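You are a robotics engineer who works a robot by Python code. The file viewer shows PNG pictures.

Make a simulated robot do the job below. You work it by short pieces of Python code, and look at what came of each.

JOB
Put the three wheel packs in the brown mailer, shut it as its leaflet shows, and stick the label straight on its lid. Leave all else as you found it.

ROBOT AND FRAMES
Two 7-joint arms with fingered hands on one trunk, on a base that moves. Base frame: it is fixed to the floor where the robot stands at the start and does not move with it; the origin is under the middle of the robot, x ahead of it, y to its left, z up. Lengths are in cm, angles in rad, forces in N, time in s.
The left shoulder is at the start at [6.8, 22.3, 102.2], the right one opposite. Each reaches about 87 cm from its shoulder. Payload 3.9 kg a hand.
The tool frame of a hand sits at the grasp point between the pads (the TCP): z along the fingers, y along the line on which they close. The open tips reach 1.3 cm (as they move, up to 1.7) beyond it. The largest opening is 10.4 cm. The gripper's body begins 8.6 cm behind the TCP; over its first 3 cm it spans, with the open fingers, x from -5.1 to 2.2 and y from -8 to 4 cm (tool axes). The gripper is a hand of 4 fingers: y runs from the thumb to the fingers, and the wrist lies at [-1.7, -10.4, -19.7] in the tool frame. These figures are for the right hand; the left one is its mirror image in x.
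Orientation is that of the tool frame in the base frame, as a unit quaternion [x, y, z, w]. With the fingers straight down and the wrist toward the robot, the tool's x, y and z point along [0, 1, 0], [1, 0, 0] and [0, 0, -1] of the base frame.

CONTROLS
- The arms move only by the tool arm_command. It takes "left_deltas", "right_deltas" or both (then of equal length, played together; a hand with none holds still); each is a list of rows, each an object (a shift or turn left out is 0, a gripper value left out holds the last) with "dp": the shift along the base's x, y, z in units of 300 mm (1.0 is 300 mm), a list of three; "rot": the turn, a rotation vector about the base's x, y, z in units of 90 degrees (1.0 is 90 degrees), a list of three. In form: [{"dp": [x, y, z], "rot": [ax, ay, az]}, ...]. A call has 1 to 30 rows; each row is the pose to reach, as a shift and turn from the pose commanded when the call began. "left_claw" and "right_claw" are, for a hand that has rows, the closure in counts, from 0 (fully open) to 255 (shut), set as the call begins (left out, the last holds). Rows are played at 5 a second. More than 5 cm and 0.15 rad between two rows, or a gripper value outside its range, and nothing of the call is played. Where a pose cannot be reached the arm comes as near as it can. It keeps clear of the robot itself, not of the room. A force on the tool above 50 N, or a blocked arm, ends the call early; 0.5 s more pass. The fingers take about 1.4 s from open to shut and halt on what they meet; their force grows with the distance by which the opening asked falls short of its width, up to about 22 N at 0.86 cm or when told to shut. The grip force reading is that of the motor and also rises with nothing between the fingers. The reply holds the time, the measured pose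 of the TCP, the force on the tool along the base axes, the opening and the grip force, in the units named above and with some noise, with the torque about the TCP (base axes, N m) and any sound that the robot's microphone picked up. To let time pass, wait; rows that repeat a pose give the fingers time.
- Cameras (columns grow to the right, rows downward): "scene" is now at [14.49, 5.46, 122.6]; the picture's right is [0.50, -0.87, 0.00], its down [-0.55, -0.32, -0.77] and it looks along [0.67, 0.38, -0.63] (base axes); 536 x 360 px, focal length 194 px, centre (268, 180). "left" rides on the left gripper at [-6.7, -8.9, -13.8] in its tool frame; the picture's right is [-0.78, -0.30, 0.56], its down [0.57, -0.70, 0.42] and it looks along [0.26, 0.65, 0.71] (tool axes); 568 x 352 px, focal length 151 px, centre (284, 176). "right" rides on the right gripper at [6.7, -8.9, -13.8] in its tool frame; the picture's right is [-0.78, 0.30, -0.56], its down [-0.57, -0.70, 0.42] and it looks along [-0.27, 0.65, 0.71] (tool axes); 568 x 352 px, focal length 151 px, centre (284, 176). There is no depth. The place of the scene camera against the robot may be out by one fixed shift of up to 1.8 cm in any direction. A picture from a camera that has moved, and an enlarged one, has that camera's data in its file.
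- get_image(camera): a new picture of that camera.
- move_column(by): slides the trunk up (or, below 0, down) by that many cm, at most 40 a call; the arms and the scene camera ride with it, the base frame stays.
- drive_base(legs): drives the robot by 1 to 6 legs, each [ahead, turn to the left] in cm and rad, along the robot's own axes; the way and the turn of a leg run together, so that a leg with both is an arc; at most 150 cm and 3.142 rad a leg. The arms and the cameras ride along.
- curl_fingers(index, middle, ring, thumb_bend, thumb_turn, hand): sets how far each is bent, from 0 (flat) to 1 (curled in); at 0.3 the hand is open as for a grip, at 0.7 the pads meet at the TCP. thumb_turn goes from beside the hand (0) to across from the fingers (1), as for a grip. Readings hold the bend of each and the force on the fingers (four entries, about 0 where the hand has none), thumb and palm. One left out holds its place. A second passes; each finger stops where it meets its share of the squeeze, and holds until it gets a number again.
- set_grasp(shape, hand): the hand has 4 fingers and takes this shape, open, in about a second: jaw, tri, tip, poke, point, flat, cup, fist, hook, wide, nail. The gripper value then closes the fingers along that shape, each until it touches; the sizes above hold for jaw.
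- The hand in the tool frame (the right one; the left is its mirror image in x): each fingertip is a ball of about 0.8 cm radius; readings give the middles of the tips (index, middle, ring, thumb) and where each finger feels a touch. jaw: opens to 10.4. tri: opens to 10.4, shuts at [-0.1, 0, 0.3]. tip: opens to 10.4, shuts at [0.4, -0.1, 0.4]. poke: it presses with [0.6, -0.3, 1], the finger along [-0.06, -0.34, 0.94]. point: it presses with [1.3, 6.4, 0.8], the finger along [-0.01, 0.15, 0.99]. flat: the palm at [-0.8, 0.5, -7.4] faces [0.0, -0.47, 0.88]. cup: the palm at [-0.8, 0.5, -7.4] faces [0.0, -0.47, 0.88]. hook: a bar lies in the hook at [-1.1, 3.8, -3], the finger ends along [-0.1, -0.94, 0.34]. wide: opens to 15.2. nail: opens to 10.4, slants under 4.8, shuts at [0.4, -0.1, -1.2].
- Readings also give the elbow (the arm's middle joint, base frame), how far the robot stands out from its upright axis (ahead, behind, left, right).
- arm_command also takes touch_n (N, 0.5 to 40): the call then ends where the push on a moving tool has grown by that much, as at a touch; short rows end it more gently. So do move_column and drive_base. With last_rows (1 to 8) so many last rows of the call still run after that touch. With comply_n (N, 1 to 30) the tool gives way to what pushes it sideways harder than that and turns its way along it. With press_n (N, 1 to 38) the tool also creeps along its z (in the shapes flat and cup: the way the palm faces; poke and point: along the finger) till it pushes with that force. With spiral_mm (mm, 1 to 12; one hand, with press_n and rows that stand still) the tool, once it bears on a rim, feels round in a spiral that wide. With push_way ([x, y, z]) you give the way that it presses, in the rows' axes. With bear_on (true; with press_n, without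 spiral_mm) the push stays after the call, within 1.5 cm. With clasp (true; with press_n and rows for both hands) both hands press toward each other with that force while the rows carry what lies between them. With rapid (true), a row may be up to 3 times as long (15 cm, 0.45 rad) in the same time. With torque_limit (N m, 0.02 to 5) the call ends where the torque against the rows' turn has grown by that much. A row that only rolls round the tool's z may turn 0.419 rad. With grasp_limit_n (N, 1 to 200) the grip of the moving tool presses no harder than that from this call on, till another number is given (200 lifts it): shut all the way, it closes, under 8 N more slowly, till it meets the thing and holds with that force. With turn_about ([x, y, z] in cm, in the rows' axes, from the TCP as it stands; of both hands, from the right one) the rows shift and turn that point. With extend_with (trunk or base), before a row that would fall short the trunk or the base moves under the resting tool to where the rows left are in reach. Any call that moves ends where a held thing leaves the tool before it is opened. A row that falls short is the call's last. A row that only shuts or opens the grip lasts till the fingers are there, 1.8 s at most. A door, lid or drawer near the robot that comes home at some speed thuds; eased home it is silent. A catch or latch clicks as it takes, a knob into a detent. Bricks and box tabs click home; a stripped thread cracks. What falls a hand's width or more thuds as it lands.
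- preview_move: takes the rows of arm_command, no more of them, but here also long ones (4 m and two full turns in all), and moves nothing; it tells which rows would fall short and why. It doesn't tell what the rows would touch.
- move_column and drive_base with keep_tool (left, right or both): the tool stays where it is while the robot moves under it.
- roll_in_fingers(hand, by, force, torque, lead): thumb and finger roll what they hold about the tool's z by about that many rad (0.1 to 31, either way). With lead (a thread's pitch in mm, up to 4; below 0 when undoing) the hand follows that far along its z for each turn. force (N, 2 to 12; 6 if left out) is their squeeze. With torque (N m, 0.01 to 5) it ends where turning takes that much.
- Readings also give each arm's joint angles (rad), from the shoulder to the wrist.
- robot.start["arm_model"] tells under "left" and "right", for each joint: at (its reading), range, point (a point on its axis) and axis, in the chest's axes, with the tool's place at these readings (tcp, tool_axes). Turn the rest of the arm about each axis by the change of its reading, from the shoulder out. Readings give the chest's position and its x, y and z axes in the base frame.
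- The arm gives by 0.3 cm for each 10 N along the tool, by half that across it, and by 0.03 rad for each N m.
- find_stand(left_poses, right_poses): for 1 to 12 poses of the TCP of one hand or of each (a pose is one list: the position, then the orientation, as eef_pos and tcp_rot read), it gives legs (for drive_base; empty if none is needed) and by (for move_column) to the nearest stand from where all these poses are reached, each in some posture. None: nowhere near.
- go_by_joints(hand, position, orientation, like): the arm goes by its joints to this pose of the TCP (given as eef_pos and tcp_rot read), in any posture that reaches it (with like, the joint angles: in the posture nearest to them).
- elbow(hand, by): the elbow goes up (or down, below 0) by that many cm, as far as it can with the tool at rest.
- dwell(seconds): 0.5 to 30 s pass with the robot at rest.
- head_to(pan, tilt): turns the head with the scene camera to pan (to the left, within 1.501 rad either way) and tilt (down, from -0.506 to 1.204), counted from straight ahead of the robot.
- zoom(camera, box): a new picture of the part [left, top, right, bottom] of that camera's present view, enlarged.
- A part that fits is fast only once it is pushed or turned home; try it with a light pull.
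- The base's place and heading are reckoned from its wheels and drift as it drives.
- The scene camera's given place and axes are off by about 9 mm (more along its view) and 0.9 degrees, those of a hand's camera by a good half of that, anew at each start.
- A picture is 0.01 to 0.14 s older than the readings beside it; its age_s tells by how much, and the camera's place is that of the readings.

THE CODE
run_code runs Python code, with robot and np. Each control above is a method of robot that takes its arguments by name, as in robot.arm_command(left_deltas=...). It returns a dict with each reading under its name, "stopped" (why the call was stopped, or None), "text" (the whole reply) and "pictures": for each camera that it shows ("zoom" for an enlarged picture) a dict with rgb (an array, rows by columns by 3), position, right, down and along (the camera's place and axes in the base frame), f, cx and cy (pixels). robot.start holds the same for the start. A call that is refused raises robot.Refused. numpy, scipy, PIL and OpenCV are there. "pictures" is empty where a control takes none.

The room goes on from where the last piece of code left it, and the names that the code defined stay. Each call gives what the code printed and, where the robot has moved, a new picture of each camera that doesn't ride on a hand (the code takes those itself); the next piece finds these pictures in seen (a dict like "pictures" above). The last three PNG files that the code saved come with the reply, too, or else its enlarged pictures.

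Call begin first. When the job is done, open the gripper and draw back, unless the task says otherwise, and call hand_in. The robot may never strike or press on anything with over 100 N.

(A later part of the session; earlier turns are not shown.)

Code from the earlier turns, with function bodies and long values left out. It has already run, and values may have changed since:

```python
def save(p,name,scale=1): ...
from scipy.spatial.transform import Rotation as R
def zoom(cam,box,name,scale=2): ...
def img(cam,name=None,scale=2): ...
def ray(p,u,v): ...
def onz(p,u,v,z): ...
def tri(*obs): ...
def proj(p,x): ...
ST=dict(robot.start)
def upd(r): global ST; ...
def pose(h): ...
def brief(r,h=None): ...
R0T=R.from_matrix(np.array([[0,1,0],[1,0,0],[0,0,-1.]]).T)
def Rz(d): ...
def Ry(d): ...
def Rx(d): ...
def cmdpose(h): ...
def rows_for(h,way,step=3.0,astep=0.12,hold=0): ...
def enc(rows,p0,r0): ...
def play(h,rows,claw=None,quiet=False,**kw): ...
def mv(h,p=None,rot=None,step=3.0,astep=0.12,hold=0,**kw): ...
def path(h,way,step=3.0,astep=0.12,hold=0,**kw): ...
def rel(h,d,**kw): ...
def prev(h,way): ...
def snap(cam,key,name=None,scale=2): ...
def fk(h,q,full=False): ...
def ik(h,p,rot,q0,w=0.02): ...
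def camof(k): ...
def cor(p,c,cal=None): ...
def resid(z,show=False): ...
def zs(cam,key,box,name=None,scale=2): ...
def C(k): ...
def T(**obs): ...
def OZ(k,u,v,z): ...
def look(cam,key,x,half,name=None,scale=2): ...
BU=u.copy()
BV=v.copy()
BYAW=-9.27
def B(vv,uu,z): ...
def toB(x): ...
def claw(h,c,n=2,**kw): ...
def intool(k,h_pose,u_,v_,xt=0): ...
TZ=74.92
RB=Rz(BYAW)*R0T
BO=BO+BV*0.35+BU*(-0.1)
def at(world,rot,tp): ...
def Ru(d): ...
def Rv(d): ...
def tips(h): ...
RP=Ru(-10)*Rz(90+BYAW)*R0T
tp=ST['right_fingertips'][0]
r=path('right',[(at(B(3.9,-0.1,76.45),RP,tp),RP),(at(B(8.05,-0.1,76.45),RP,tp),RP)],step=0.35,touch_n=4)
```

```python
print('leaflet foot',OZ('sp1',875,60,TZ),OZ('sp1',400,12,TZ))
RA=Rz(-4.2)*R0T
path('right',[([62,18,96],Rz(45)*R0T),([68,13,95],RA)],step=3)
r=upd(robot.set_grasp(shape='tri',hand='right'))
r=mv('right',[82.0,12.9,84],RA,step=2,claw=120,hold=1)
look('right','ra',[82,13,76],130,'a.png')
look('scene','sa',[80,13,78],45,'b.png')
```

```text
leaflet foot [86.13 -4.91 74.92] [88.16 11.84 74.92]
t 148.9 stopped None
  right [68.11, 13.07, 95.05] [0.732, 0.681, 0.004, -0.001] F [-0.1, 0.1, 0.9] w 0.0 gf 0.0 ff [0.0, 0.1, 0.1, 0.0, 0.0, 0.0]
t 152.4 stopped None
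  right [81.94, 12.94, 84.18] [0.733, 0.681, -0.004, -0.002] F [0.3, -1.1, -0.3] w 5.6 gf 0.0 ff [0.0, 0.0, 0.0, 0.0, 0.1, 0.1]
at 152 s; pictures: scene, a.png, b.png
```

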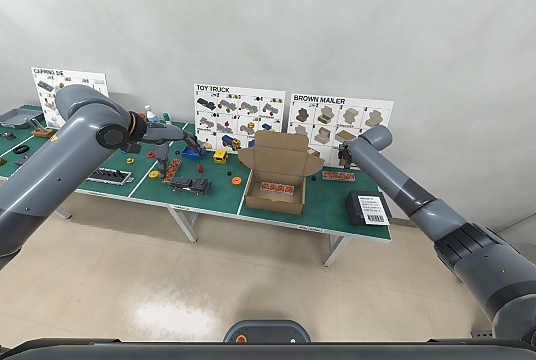

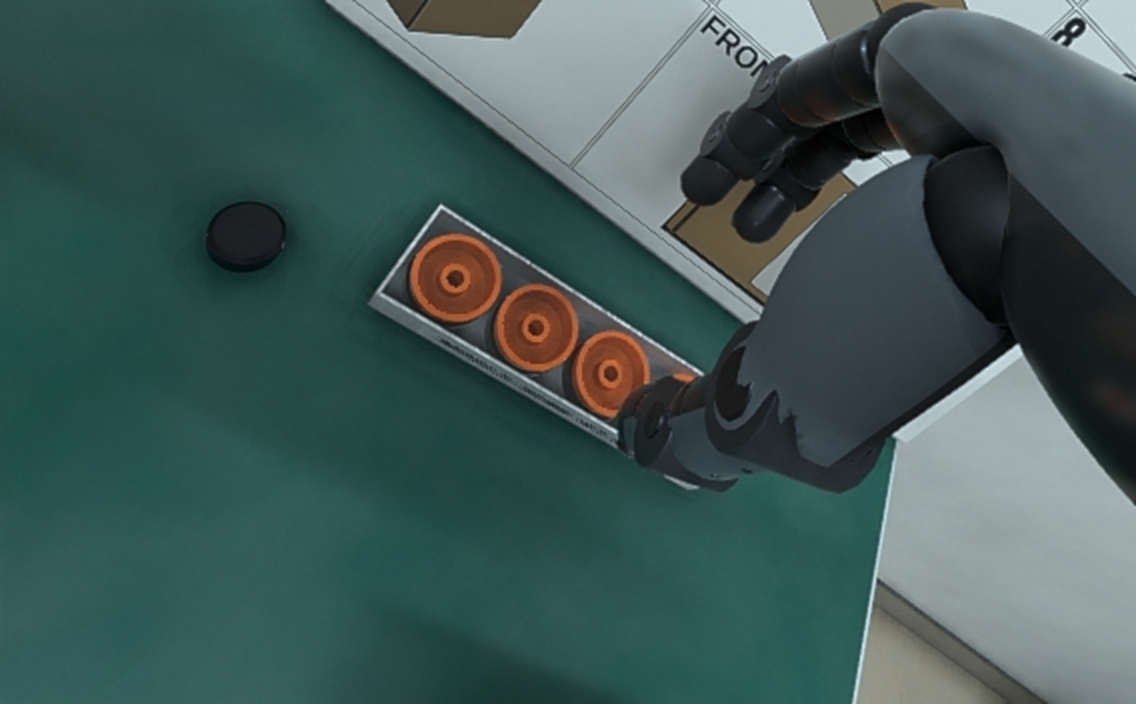

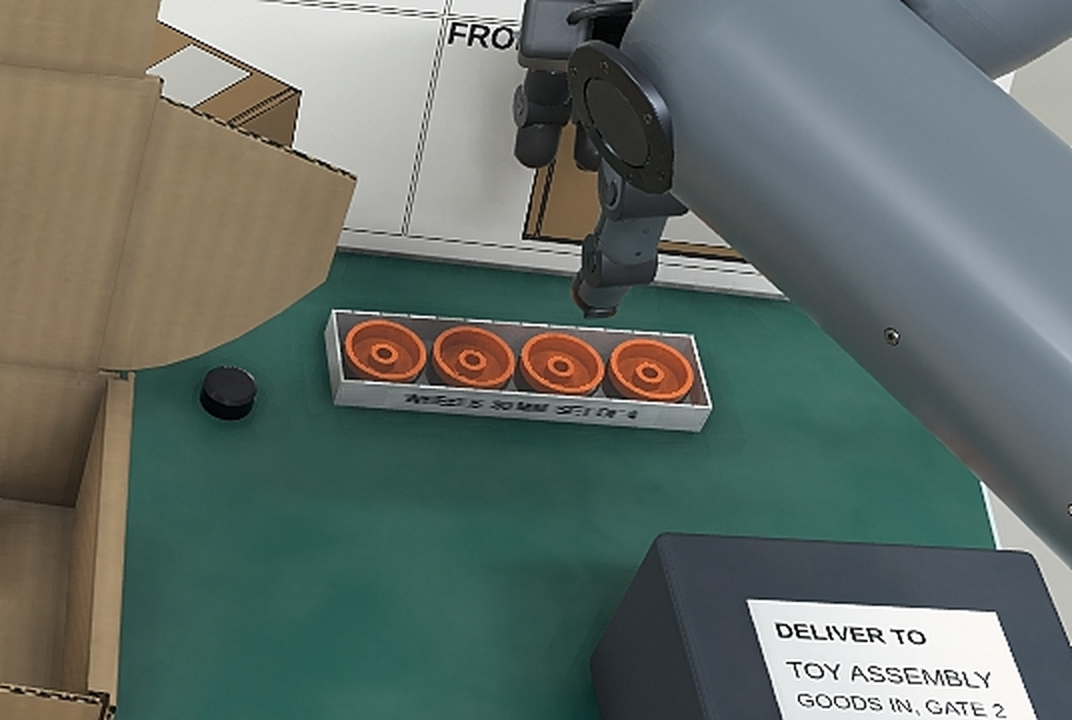

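```python
a,b=OZ('ra',441,204,76.2),OZ('ra',379,292,76.2); c,d=OZ('sa',696,336,76.2),OZ('sa',712,406,76.2); a2,b2=OZ('sa',332,310,76.2),OZ('sa',341,378,76.2); print(a,b,c,d,a2,b2,OZ('ra',700,374,76.2))
def grab(h,cen,rot,name='a.png'):
    r=mv(h,[cen[0],cen[1],78],rot,step=1.5,touch_n=5)
    r=mv(h,[cen[0],cen[1],75.6],rot,step=0.3,touch_n=3)
    if abs(pose(h)[0][2]-76.28)>0.25: print('NOT at table'); return
    r=claw(h,255,n=8,grasp_limit_n=6,press_n=2)
    rel(h,[0,0,1.2],step=0.4,hold=4)
    look(h,'g',pose(h)[0],130,name)
grab('right',[82.15,12.9],RA)
```

```text
[84.61 19.6  76.2 ] [80.93 19.81 76.2 ] [83.46  5.92 76.2 ] [79.91  6.3  76.2 ] [84.5  19.58 76.2 ] [80.99 19.84 76.2 ] [83.6   7.66 76.2 ]
t 155.4 stopped None
  right [82.08, 12.73, 77.82] [0.734, 0.679, -0.001, 0.0] F [0.1, -0.3, 0.0] w 5.6 gf 0.1 ff [0.0, 0.0, 0.1, 0.0, 0.0, 0.0]
t 157.5 stopped stopped in row 8 (right hand): the force on the tool changed by as much as was asked; the commanded pose now lies on the row's line, as far along as the tool got
  right [82.47, 12.81, 76.25] [0.734, 0.679, -0.001, 0.0] F [-0.1, -0.6, 0.9] w 5.55 gf 0.1 ff [0.1, 0.1, 0.1, 0.0, 0.1, 0.0]
  >> stopped in row 8 (right hand): the force on the tool changed by as much as was asked; the commanded pose now lies on the row's line, as far along as the tool got
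t 159.9 stopped None
  right [82.41, 12.95, 76.35] [0.734, 0.679, -0.001, -0.001] F [0.9, 0.1, 0.2] w 3.18 gf 5.9 ff [3.3, 3.0, 0.0, 0.0, 7.0, 0.0]
  >> right_touch: [[0.93, 1.72, 0.38], [-1.08, 1.63, 0.43], -, [0.12, -2.29, 0.36]]
t 161.4 stopped None
  right [82.35, 12.75, 77.42] [0.734, 0.679, -0.001, 0.0] F [0.6, -0.9, -1.0] w 3.18 gf 5.5 ff [3.0, 2.9, 0.0, 0.0, 5.9, 0.1]
  >> right_touch: [[0.91, 1.54, 0.39], [-1.15, 1.54, 0.38], -, [0.06, -2.1, 0.28]]
at 161 s; pictures: scene, a.png
```

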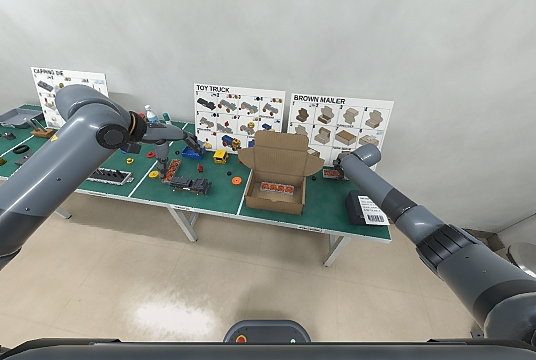

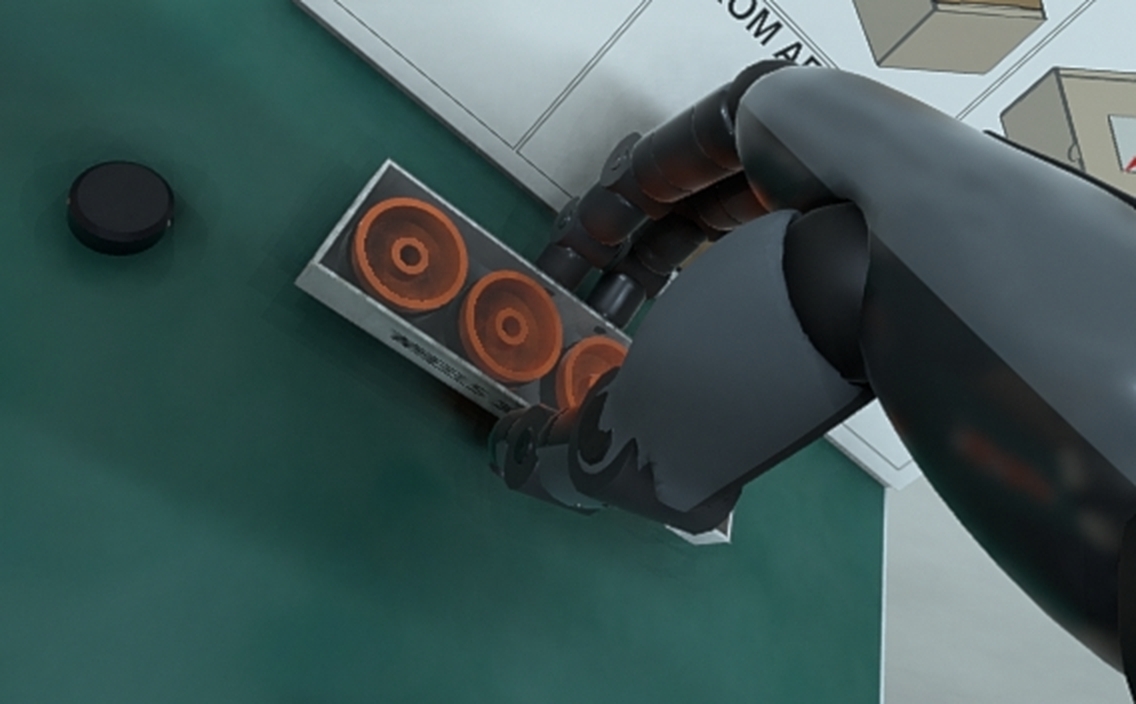

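```python
r=path('right',[([80,12.5,82],RA),([77,12.5,86.5],RA)],step=0.8,astep=0.06)
if not r['stopped']:
    r=path('right',[([65,14,86.5],RA),(B(4.0,-8,86.5),RB),(B(6.3,0,85),RB)],step=1.2,astep=0.07,hold=1)
if not r['stopped']:
    r=mv('right',B(6.3,0,78.5),RB,step=0.8,touch_n=4)
if not r['stopped']:
    r=mv('right',B(6.3,0,76.5),RB,step=0.25,touch_n=2.5)
print(toB(pose('right')[0]))
look('left','lb2',B(6.5,0,80),100,'a.png')
look('right','rb2',B(6.5,0,76),170,'b.png')
```

```text
t 164.7 stopped None
  right [77.09, 12.67, 86.52] [0.731, 0.683, 0.0, 0.002] F [-0.2, -0.6, -0.4] w 3.22 gf 5.9 ff [2.9, 3.5, 0.1, 0.0, 6.4, 0.1]
  >> right_touch: [[0.88, 1.54, 0.41], [-1.17, 1.64, 0.35], -, [0.0, -2.26, 0.32]]
t 172.7 stopped None
  right [69.7, 41.14, 85.16] [0.764, 0.646, -0.002, -0.001] F [0.8, -0.2, 0.0] w 3.25 gf 6.0 ff [2.8, 3.6, 0.0, 0.0, 6.2, 0.0]
  >> right_touch: [[0.87, 1.54, 0.39], [-1.13, 1.56, 0.39], -, [-0.04, -2.17, 0.18]]
t 175.9 stopped None
  right [69.99, 40.93, 78.21] [0.761, 0.649, 0.001, 0.001] F [0.0, 0.8, -0.3] w 3.25 gf 6.1 ff [2.9, 3.5, 0.0, 0.1, 6.3, 0.1]
  >> right_touch: [[0.86, 1.56, 0.41], [-1.08, 1.56, 0.42], -, [0.02, -2.18, 0.31]]
t 177.6 stopped stopped in row 6 (right hand): the force on the tool changed by as much as was asked; the commanded pose now lies on the row's line, as far along as the tool got
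  right [69.85, 40.9, 77.67] [0.762, 0.647, 0.001, 0.001] F [-0.9, -0.6, -1.0] w 3.23 gf 5.9 ff [3.1, 3.5, 0.0, 0.0, 6.6, 0.0]
  >> right_touch: [[0.93, 1.63, 0.46], [-1.1, 1.6, 0.27], -, [0.04, -2.21, 0.28]]
  >> stopped in row 6 (right hand): the force on the tool changed by as much as was asked; the commanded pose now lies on the row's line, as far along as the tool got
[ 6.3  -0.13 77.67]
at 178 s; pictures: scene, a.png, b.png
```

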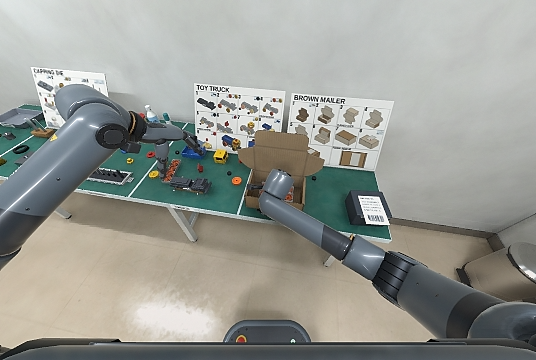

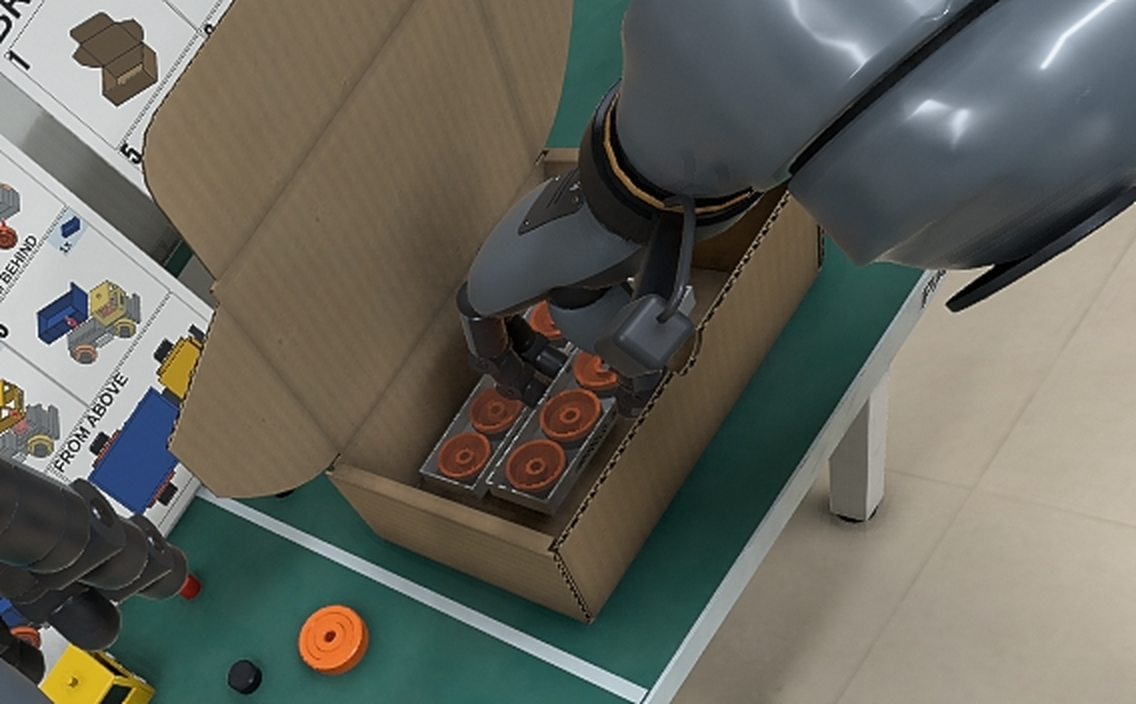

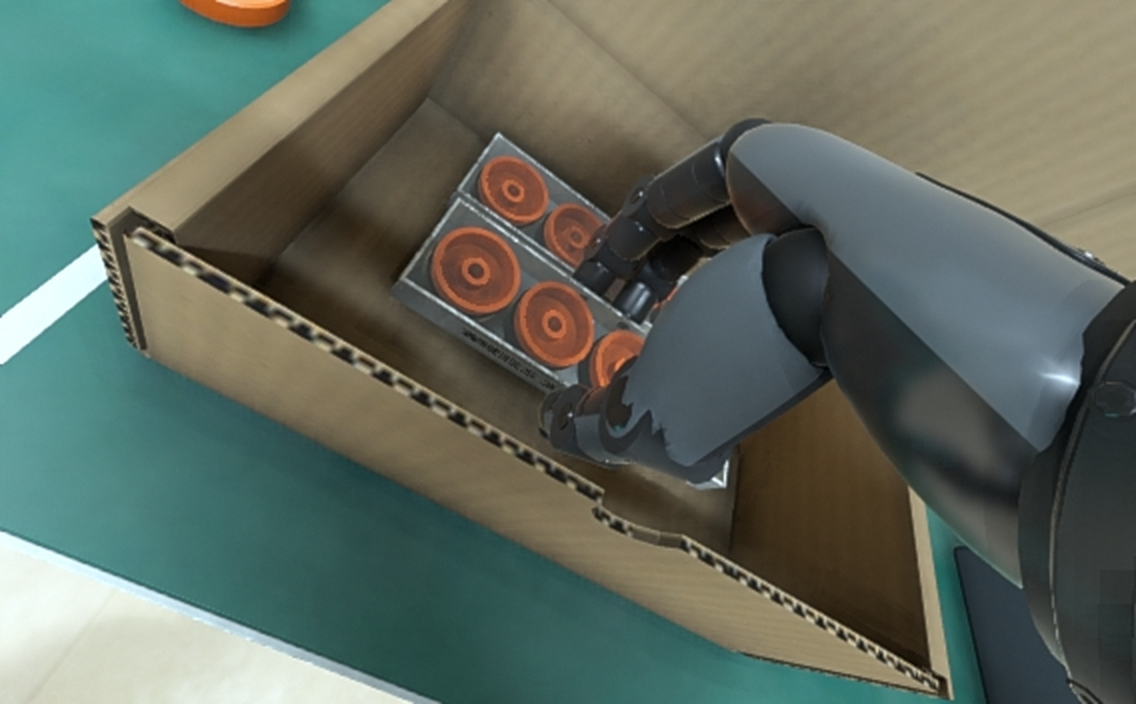

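```python
rel('right',[0,0,0.1])
r=claw('right',146,n=5)
path('right',[(B(6.0,0,81),RB),(B(5.5,0,87),RB)],step=1.2)
path('right',[([60,20,95],RB)],step=3)
look('scene','sb2',B(6.5,0,82),55,'b.png')
RC=Rz(87.4)*R0T
q=RC.as_quat().tolist()
print(robot.find_stand(left_poses=[[83.4,87.8,76.3]+q,[83.4,87.8,88]+q,B(6.5,0,78).tolist()+RB.as_quat().tolist()])['text'])
prev('left',[([70,80,100],Rz(20)*R0T),([75,87.8,92],RC),([83.4,87.8,88],RC),([83.4,87.8,76.3],RC)])
```

```text
t 177.9 stopped None
  right [69.81, 41.0, 77.73] [0.762, 0.647, 0.001, 0.001] F [0.6, -0.4, -0.8] w 3.23 gf 5.9 ff [3.1, 3.6, 0.0, 0.1, 6.5, 0.0]
  >> right_touch: [[0.88, 1.63, 0.39], [-1.02, 1.62, 0.32], -, [0.02, -2.21, 0.33]]
t 179.9 stopped None
  right [69.78, 40.98, 77.74] [0.762, 0.647, 0.001, 0.001] F [-0.6, 0.4, 0.2] w 4.41 gf 0.0 ff [0.5, 0.0, 0.0, 0.0, 0.0, 0.0]
  >> right_touch: [[0.52, 3.38, 1.14], -, -, -]
t 182.2 stopped None
  right [69.21, 40.94, 87.03] [0.762, 0.648, -0.002, -0.002] F [0.0, 0.3, 0.2] w 4.39 gf 0.0 ff [0.0, 0.1, 0.0, 0.0, 0.0, 0.1]
t 184.5 stopped None
  right [60.02, 20.05, 95.26] [0.762, 0.648, 0.001, -0.002] F [0.7, -0.1, -0.4] w 4.38 gf 0.0 ff [0.0, 0.0, 0.0, 0.0, 0.1, 0.0]
legs: [[0.0, 0.464], [16.77, 0.0], [0.0, -0.464]]
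by: -10.0
left hand would fall short: row 3, 4 (row 3: the arm is stretched; short by 0.7 cm and 0.0 rad; the last pose is in reach with the trunk moved by -15.0 cm; with extend_with the robot looks for a place from which the rows are in reach)
left fingertips at the last pose, as now bent (base frame): [[84.9, 93.7, 76.0], [82.6, 93.9, 75.9], [80.2, 94.0, 76.3], [83.1, 81.8, 76.2]]
at 184 s; pictures: scene, b.png
```

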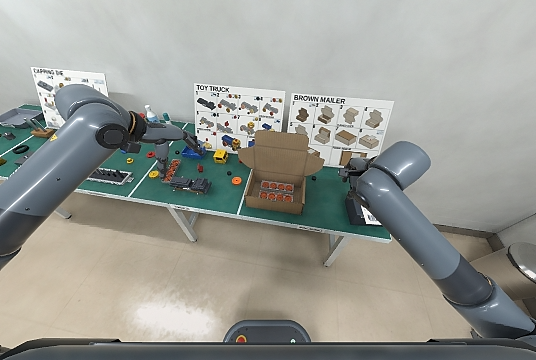

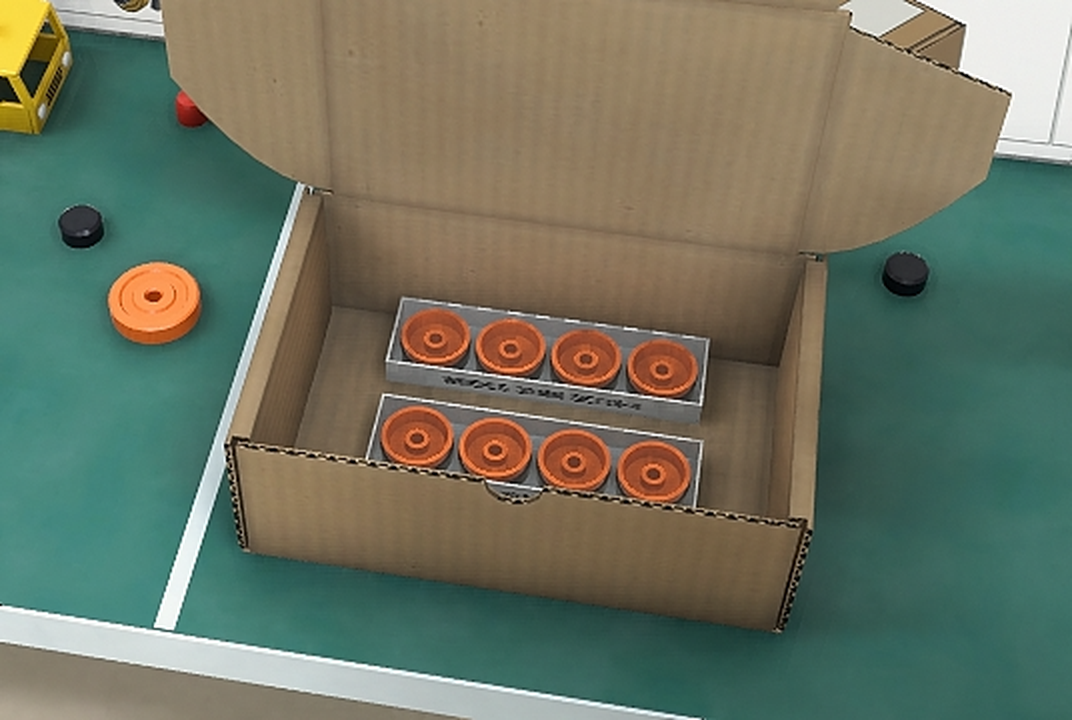

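```python
mv('right',[56,10,104],R0T,step=4)
mv('left',[62,80,106],R0T,step=4)
r=upd(robot.drive_base(legs=[[9,0]])); print(r['robot x, y, heading'])
r=upd(robot.move_column(by=-5)); print(r['chest position'])
r=upd(robot.set_grasp(shape='tri',hand='left'))
prev('left',[([75,82,100],Rz(20)*R0T),([80,87.8,92],RC),([83.4,87.8,88],RC),([83.4,87.8,76.3],RC),([80,87,87],RC),([72,70,87],Rz(40)*R0T),(B(4,10,87),RB),(B(6.5,0,79),RB)])
print(ST['left_joint angles'])
look('left','lc',[83,88,76],60,'a.png')
look('scene','sc',[83,88,76],45,'b.png')
```

```text
t 185.9 stopped None
  right [55.77, 9.91, 103.78] [0.708, 0.706, 0.002, 0.002] F [0.0, 0.0, 0.3] w 4.38 gf 0.0 ff [0.1, 0.1, 0.0, 0.0, 0.0, 0.1]
t 187.4 stopped None
  left [61.94, 80.04, 106.14] [0.706, 0.708, -0.002, 0.005] F [-0.2, 0.3, -0.5] w 10.35 gf 0.0 ff [0.1, 0.1, 0.0, 0.1, 0.1, 0.1]
[20.35, 43.03, 0.02]
[19.95, 43.13, 116.94]
every row is in reach
left fingertips at the last pose, as now bent (base frame): [[75.7, 38.8, 78.6], [76.2, 41.1, 78.5], [69.9, 44.0, 83.8], [64.1, 41.9, 78.8]]
[0.07, 1.127, 0.152, 2.236, 0.988, -1.45, 0.541]
at 191 s; pictures: scene, a.png, b.png
```

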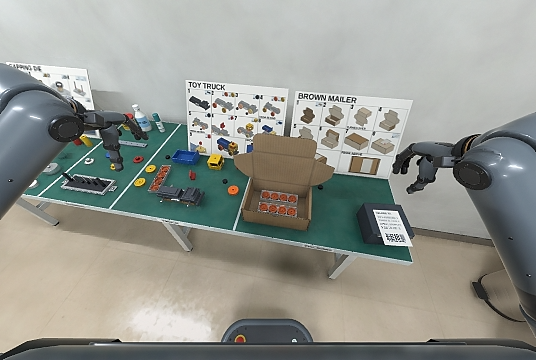

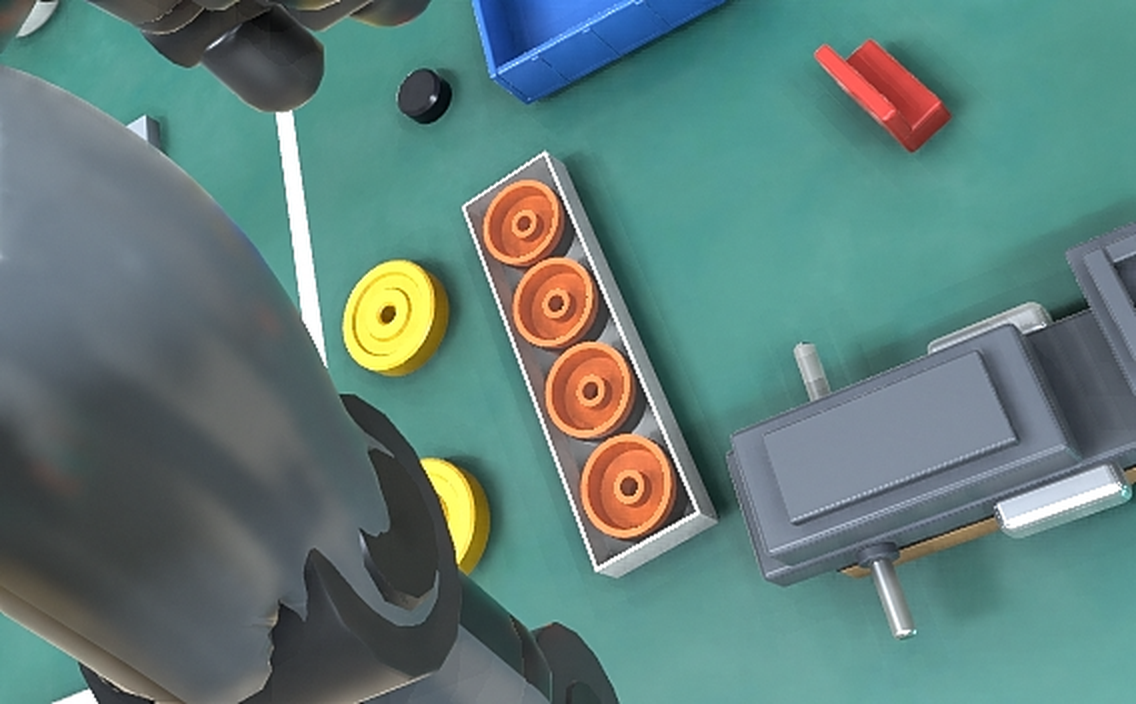

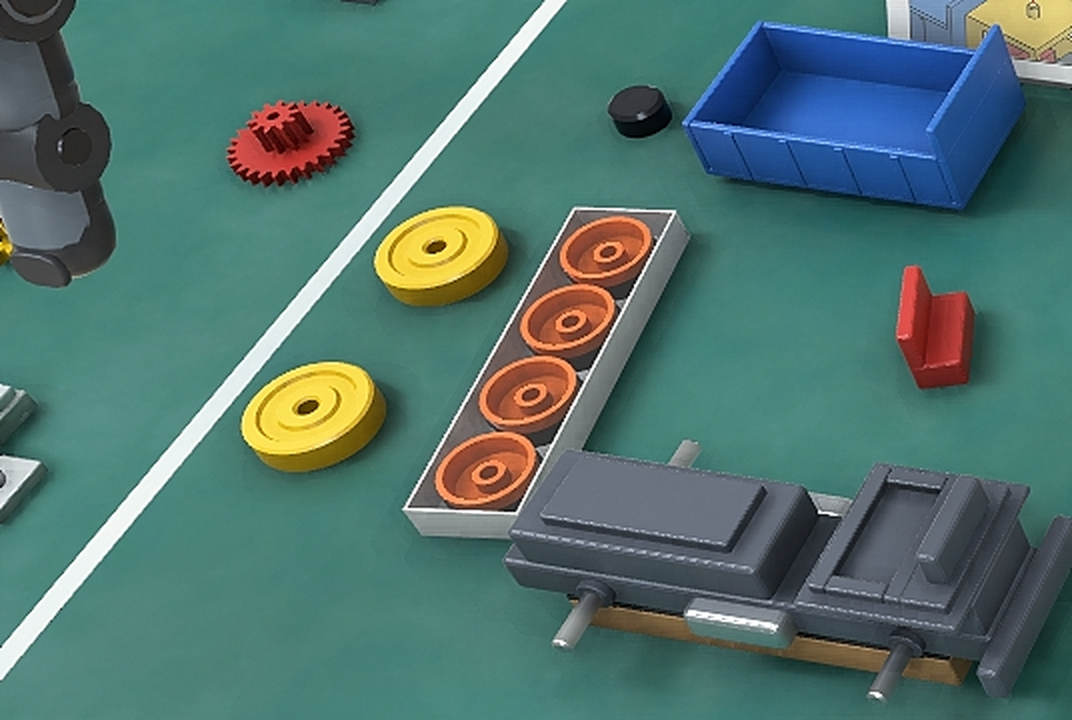

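```python
P={}
for n,o in dict(FL=dict(lc=(462,206),sc=(573,208)),FR=dict(lc=(546,152),sc=(677,210)),NL=dict(lc=(595,571),sc=(403,510)),Y1=dict(lc=(388,314),sc=(435,247)),axle=dict(lc=(805,345),sc=(690,443)),chL=dict(lc=(729,437),sc=(567,450)),seat=dict(lc=(818,52),sc=(912,267)),bed=dict(lc=(493,78),sc=(683,124))).items():
    P[n],e=T(**o); print(n,P[n],e)
print(OZ('sc',308,406,76),[OZ('lc',*q,76.2) for q in[(462,206),(546,152),(595,571),(701,511)]])
cs=np.array([OZ('lc',*q,76.2) for q in[(462,206),(546,152),(595,571),(701,511)]]); cen=cs.mean(0); d=cs[0]+cs[1]-cs[2]-cs[3]; ang=np.degrees(np.arctan2(d[1],d[0])); print(cen,ang)
RC=Rz(90+ang)*R0T
r=path('left',[([75,82,100],Rz(20)*R0T),([80,87.8,94],RC),([cen[0],cen[1],86],RC)],step=3,claw=128,hold=1)
look('left','lc2',[83,88,76],130,'a.png')
look('scene','sc2',[83,88,80],55,'b.png')
```

```text
FL [90.32 89.56 76.25] [0.01 0.01]
FR [90.24 85.86 76.25] [0.08 0.08]
NL [76.82 89.93 76.13] [0.04 0.04]
Y1 [88.42 93.77 76.1 ] [0.02 0.02]
axle [78.79 80.98 77.38] [0.01 0.01]
chL [77.02 83.64 79.03] [0.08 0.08]
seat [86.75 76.2  77.24] [0.07 0.07]
bed [93.01 86.01 77.83] [0.07 0.07]
[81.16 94.97 76.  ] [array([90.34, 89.58, 76.2 ]), array([90.19, 85.91, 76.2 ]), array([76.77, 89.93, 76.2 ]), array([76.7 , 86.19, 76.2 ])]
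[83.5   87.903 76.2  ] -1.333696282851524
t 195.1 stopped None
  left [83.56, 87.95, 86.04] [0.012, 1.0, -0.001, -0.001] F [-0.5, -0.1, -0.3] w 5.27 gf 0.0 ff [0.0, 0.0, 0.0, 0.1, 0.1, 0.0]
at 195 s; pictures: scene, a.png, b.png
```

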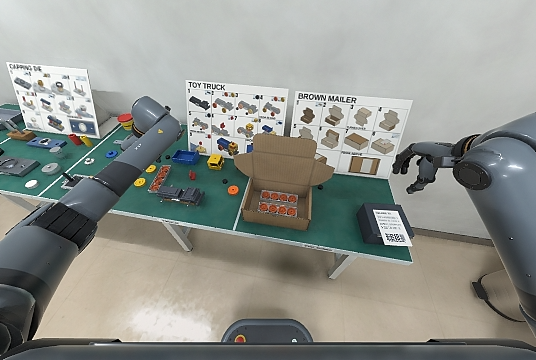

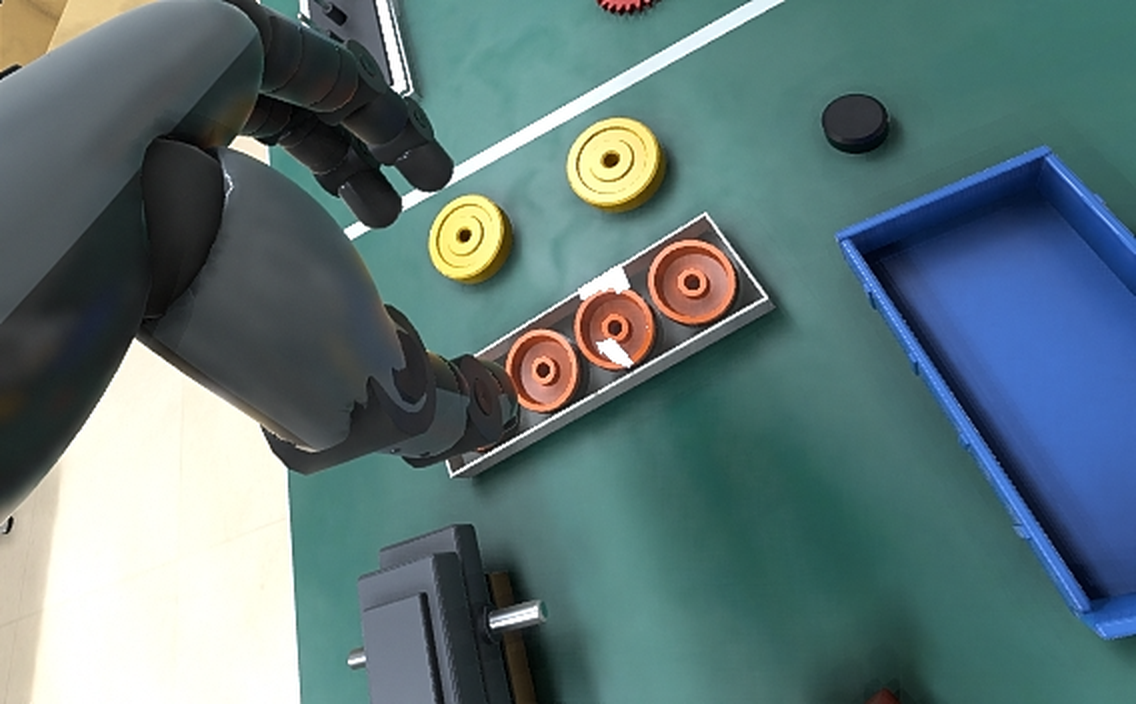

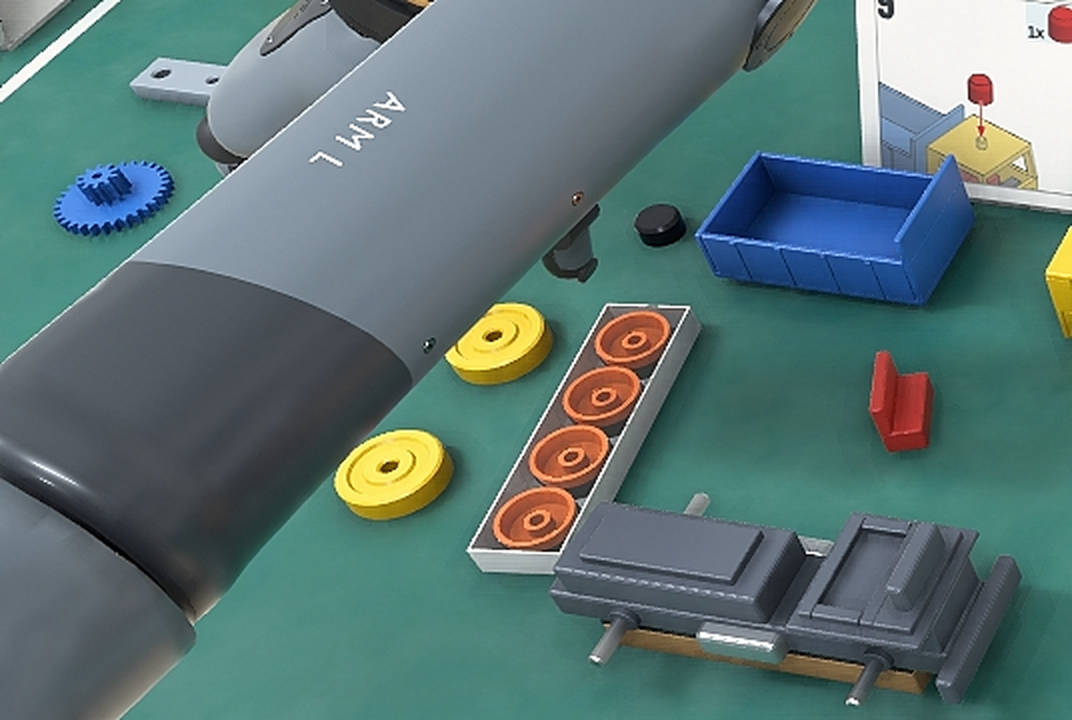

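```python
cs=np.array([OZ('lc2',*q,76.2) for q in[(706,212),(768,298),(452,475)]]); print(cs,(cs[0]+cs[2])/2)
grab('left',[83.5,87.85],RC)
```

```text
[[90.15 89.62 76.2 ]
 [90.04 85.97 76.2 ]
 [76.65 86.33 76.2 ]] [83.4   87.975 76.2  ]
t 198.8 stopped None
  left [83.45, 87.67, 77.8] [0.012, 1.0, -0.001, -0.001] F [0.8, -0.2, -0.9] w 5.27 gf 0.0 ff [0.0, 0.0, 0.0, 0.1, 0.1, 0.0]
t 200.9 stopped stopped in row 8 (left hand): the force on the tool changed by as much as was asked; the commanded pose now lies on the row's line, as far along as the tool got
  left [83.58, 87.8, 76.23] [0.012, 1.0, -0.001, -0.001] F [0.0, -0.3, -0.1] w 5.22 gf 0.1 ff [0.0, 0.2, 0.0, 0.0, 0.3, 0.0]
  >> stopped in row 8 (left hand): the force on the tool changed by as much as was asked; the commanded pose now lies on the row's line, as far along as the tool got
t 203.1 stopped None
  left [83.35, 87.87, 76.24] [0.012, 1.0, 0.002, 0.001] F [-1.1, -0.4, 2.7] w 3.28 gf 6.6 ff [3.0, 3.2, 0.1, 0.0, 8.8, 0.0]
  >> left_touch: [[-0.86, 1.69, 0.35], [1.13, 1.68, 0.39], -, [-0.13, -2.32, 0.62]]
t 204.6 stopped None
  left [83.52, 87.71, 77.39] [0.012, 1.0, 0.003, 0.001] F [0.6, 1.2, -0.1] w 3.29 gf 6.1 ff [3.2, 3.0, 0.1, 0.1, 6.1, 0.0]
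  >> left_touch: [[-0.9, 1.69, 0.46], [1.08, 1.74, 0.41], -, [-0.03, -2.03, 0.32]]
at 205 s; pictures: scene, a.png
```

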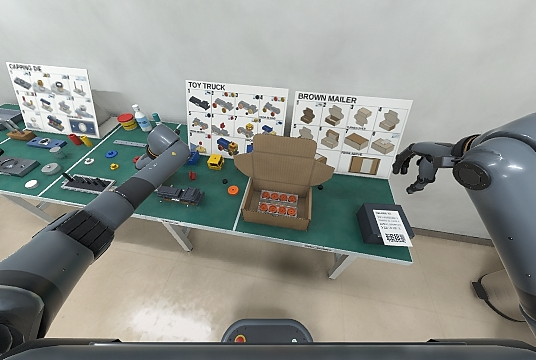

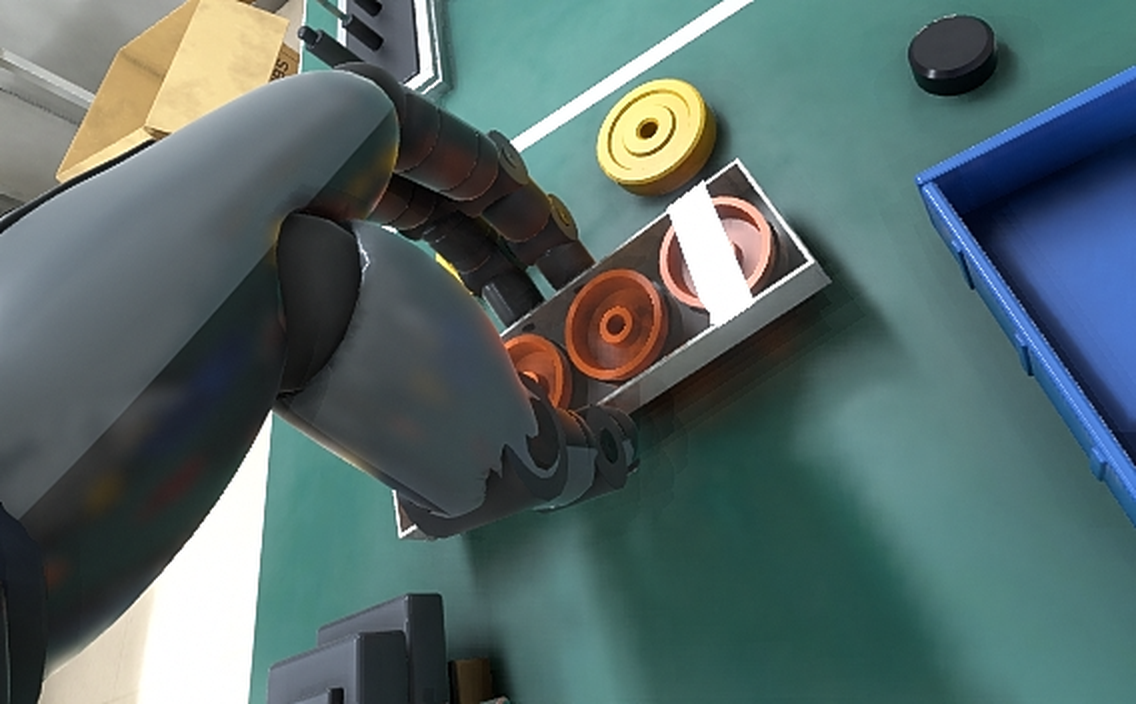

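```python
r=path('left',[([83.3,87.8,85],RC)],step=0.8,astep=0.06)
if not r['stopped']:
    r=path('left',[([78,82,86],Rz(60)*R0T),([71,70,86.5],RB),(B(4.0,10,86.5),RB),(B(6.4,0,85),RB)],step=1.2,astep=0.07,hold=1)
print(toB(pose('left')[0]))
mv('right',[64,18,100],Rz(35)*R0T,step=4)
look('right','rb2',B(6.5,0,80),110,'a.png')
look('left','lb2',B(6.5,0,76),170,'b.png')
```

```text
t 207.0 stopped None
  left [83.09, 87.94, 85.05] [0.012, 1.0, -0.001, 0.001] F [-0.6, -0.4, 0.1] w 3.33 gf 5.9 ff [2.5, 3.5, 0.0, 0.0, 6.0, 0.0]
  >> left_touch: [[-0.87, 1.58, 0.38], [1.09, 1.56, 0.37], -, [-0.04, -2.08, 0.27]]
t 218.1 stopped None
  left [70.08, 40.97, 84.85] [0.763, 0.646, 0.001, -0.002] F [0.6, 0.2, -0.9] w 3.18 gf 6.1 ff [2.9, 3.0, 0.1, 0.0, 6.1, 0.1]
  >> left_touch: [[-0.92, 1.69, 0.41], [0.97, 1.6, 0.47], -, [0.01, -2.11, 0.29]]
[ 6.52 -0.02 84.85]
t 219.8 stopped None
  right [63.95, 17.91, 100.01] [0.462, 0.887, 0.002, 0.001] F [-0.4, -0.1, -0.7] w 4.38 gf 0.1 ff [0.1, 0.0, 0.0, 0.0, 0.0, 0.1]
  >> left_touch: [[-0.89, 1.58, 0.37], [1.06, 1.63, 0.35], -, [-0.03, -2.07, 0.3]]
at 220 s; pictures: scene, a.png, b.png
```

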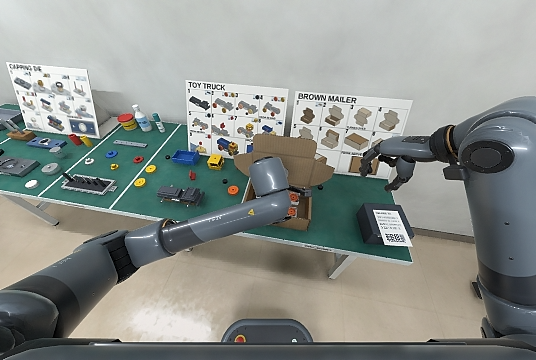

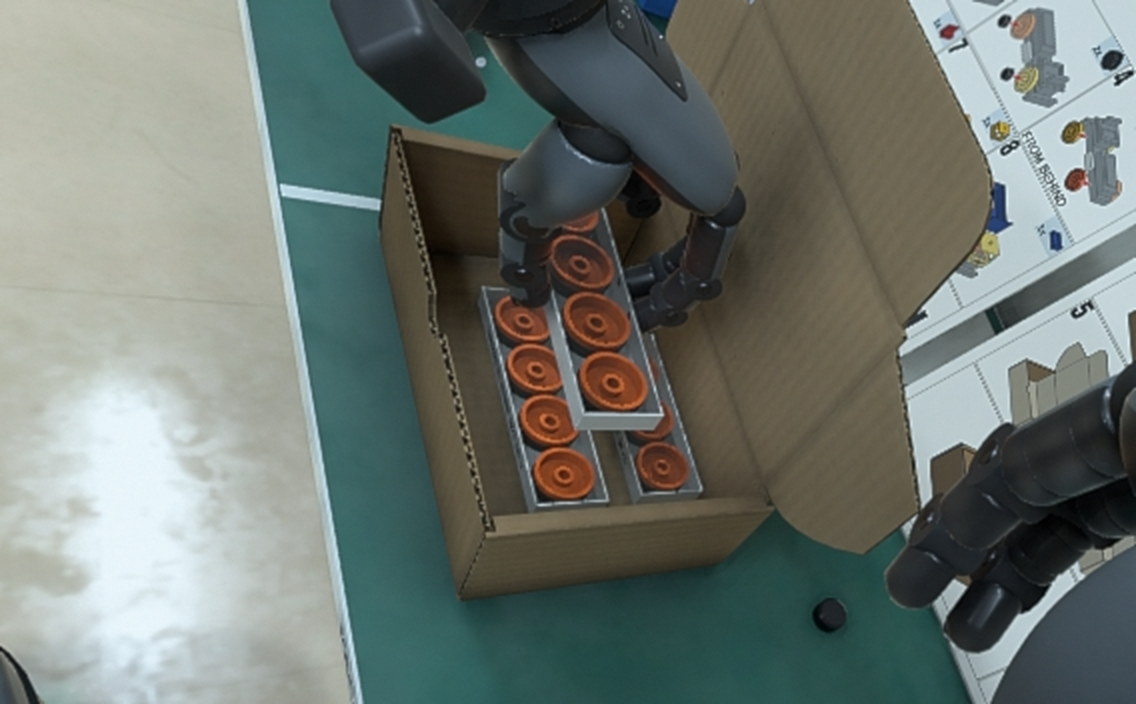

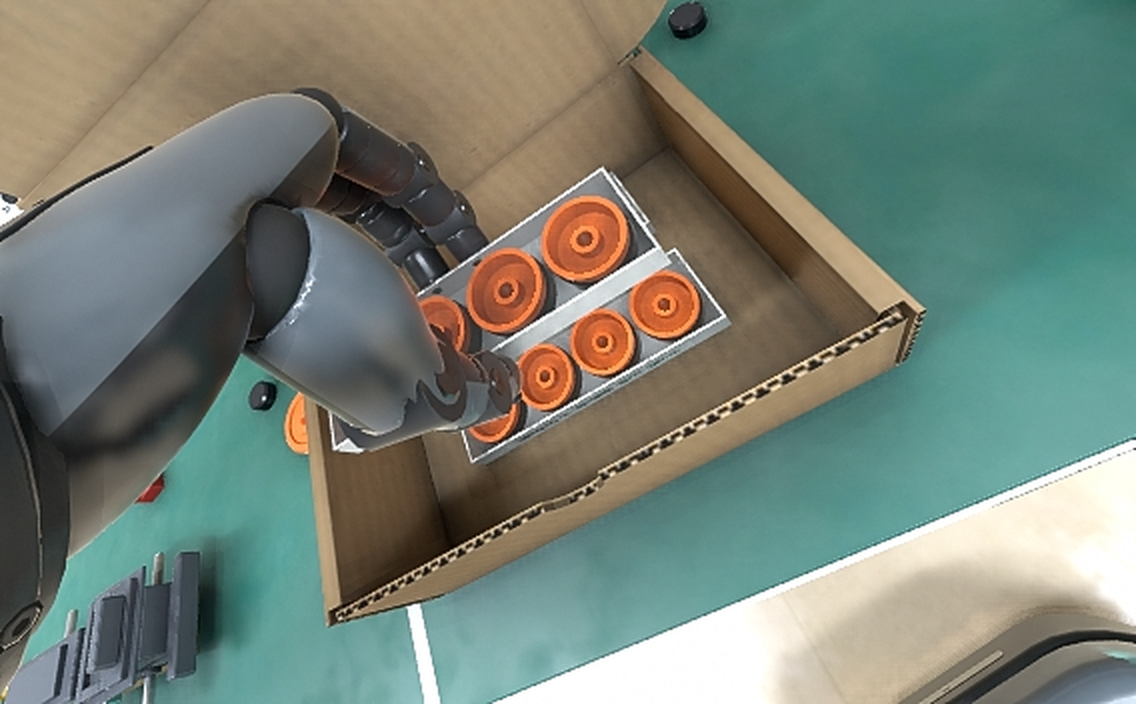

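```python
r=mv('left',B(6.6,0,79.3),RB,step=0.8,touch_n=4)
if not r['stopped']:
    r=mv('left',B(6.6,0,77.3),RB,step=0.25,touch_n=2.5)
print(toB(pose('left')[0]))
if abs(pose('left')[0][2]-77.8)<0.3:
    r=claw('left',146,n=5)
    path('left',[(B(6.3,0,82),RB),(B(5.5,0,88),RB)],step=1.2)
    path('left',[([64,66,100],Rz(-40)*R0T)],step=3)
look('right','rb2',B(8,0,86),130,'a.png')
look('left','lb2',B(8,0,86),130,'b.png')
look('scene','sb2',B(8,0,86),80,'c.png')
```

```text
t 222.5 stopped None
  left [70.41, 40.85, 79.2] [0.763, 0.646, 0.001, -0.001] F [0.1, 0.5, 0.0] w 3.1 gf 5.8 ff [3.5, 2.6, 0.1, 0.1, 6.2, 0.0]
  >> left_touch: [[-0.93, 1.53, 0.32], [1.17, 1.68, 0.34], -, [-0.03, -2.1, 0.33]]
t 224.4 stopped stopped in row 7 (left hand): the force on the tool changed by as much as was asked; the commanded pose now lies on the row's line, as far along as the tool got
  left [70.04, 41.0, 77.93] [0.761, 0.648, -0.001, 0.002] F [0.2, 0.4, 1.6] w 3.04 gf 6.0 ff [3.5, 2.7, 0.0, 0.0, 6.2, 0.1]
  >> left_touch: [[-0.9, 1.6, 0.36], [1.04, 1.6, 0.44], -, [0.02, -2.16, 0.42]]
  >> stopped in row 7 (left hand): the force on the tool changed by as much as was asked; the commanded pose now lies on the row's line, as far along as the tool got
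[ 6.47  0.   77.93]
t 226.4 stopped None
  left [70.06, 41.01, 77.92] [0.762, 0.648, -0.001, 0.002] F [-0.3, 0.1, 0.8] w 4.42 gf 0.1 ff [0.3, 0.0, 0.1, 0.1, 0.1, 0.1]
t 228.8 stopped None
  left [69.11, 41.2, 87.86] [0.761, 0.648, -0.001, 0.002] F [0.2, 0.5, -0.3] w 4.38 gf 0.1 ff [0.0, 0.0, 0.0, 0.1, 0.0, 0.1]
t 231.3 stopped None
  left [63.87, 66.07, 99.9] [0.907, 0.422, -0.001, -0.001] F [0.5, 0.0, -0.3] w 4.38 gf 0.0 ff [0.1, 0.1, 0.0, 0.0, 0.0, 0.0]
at 231 s; pictures: scene, a.png, b.png, c.png
```

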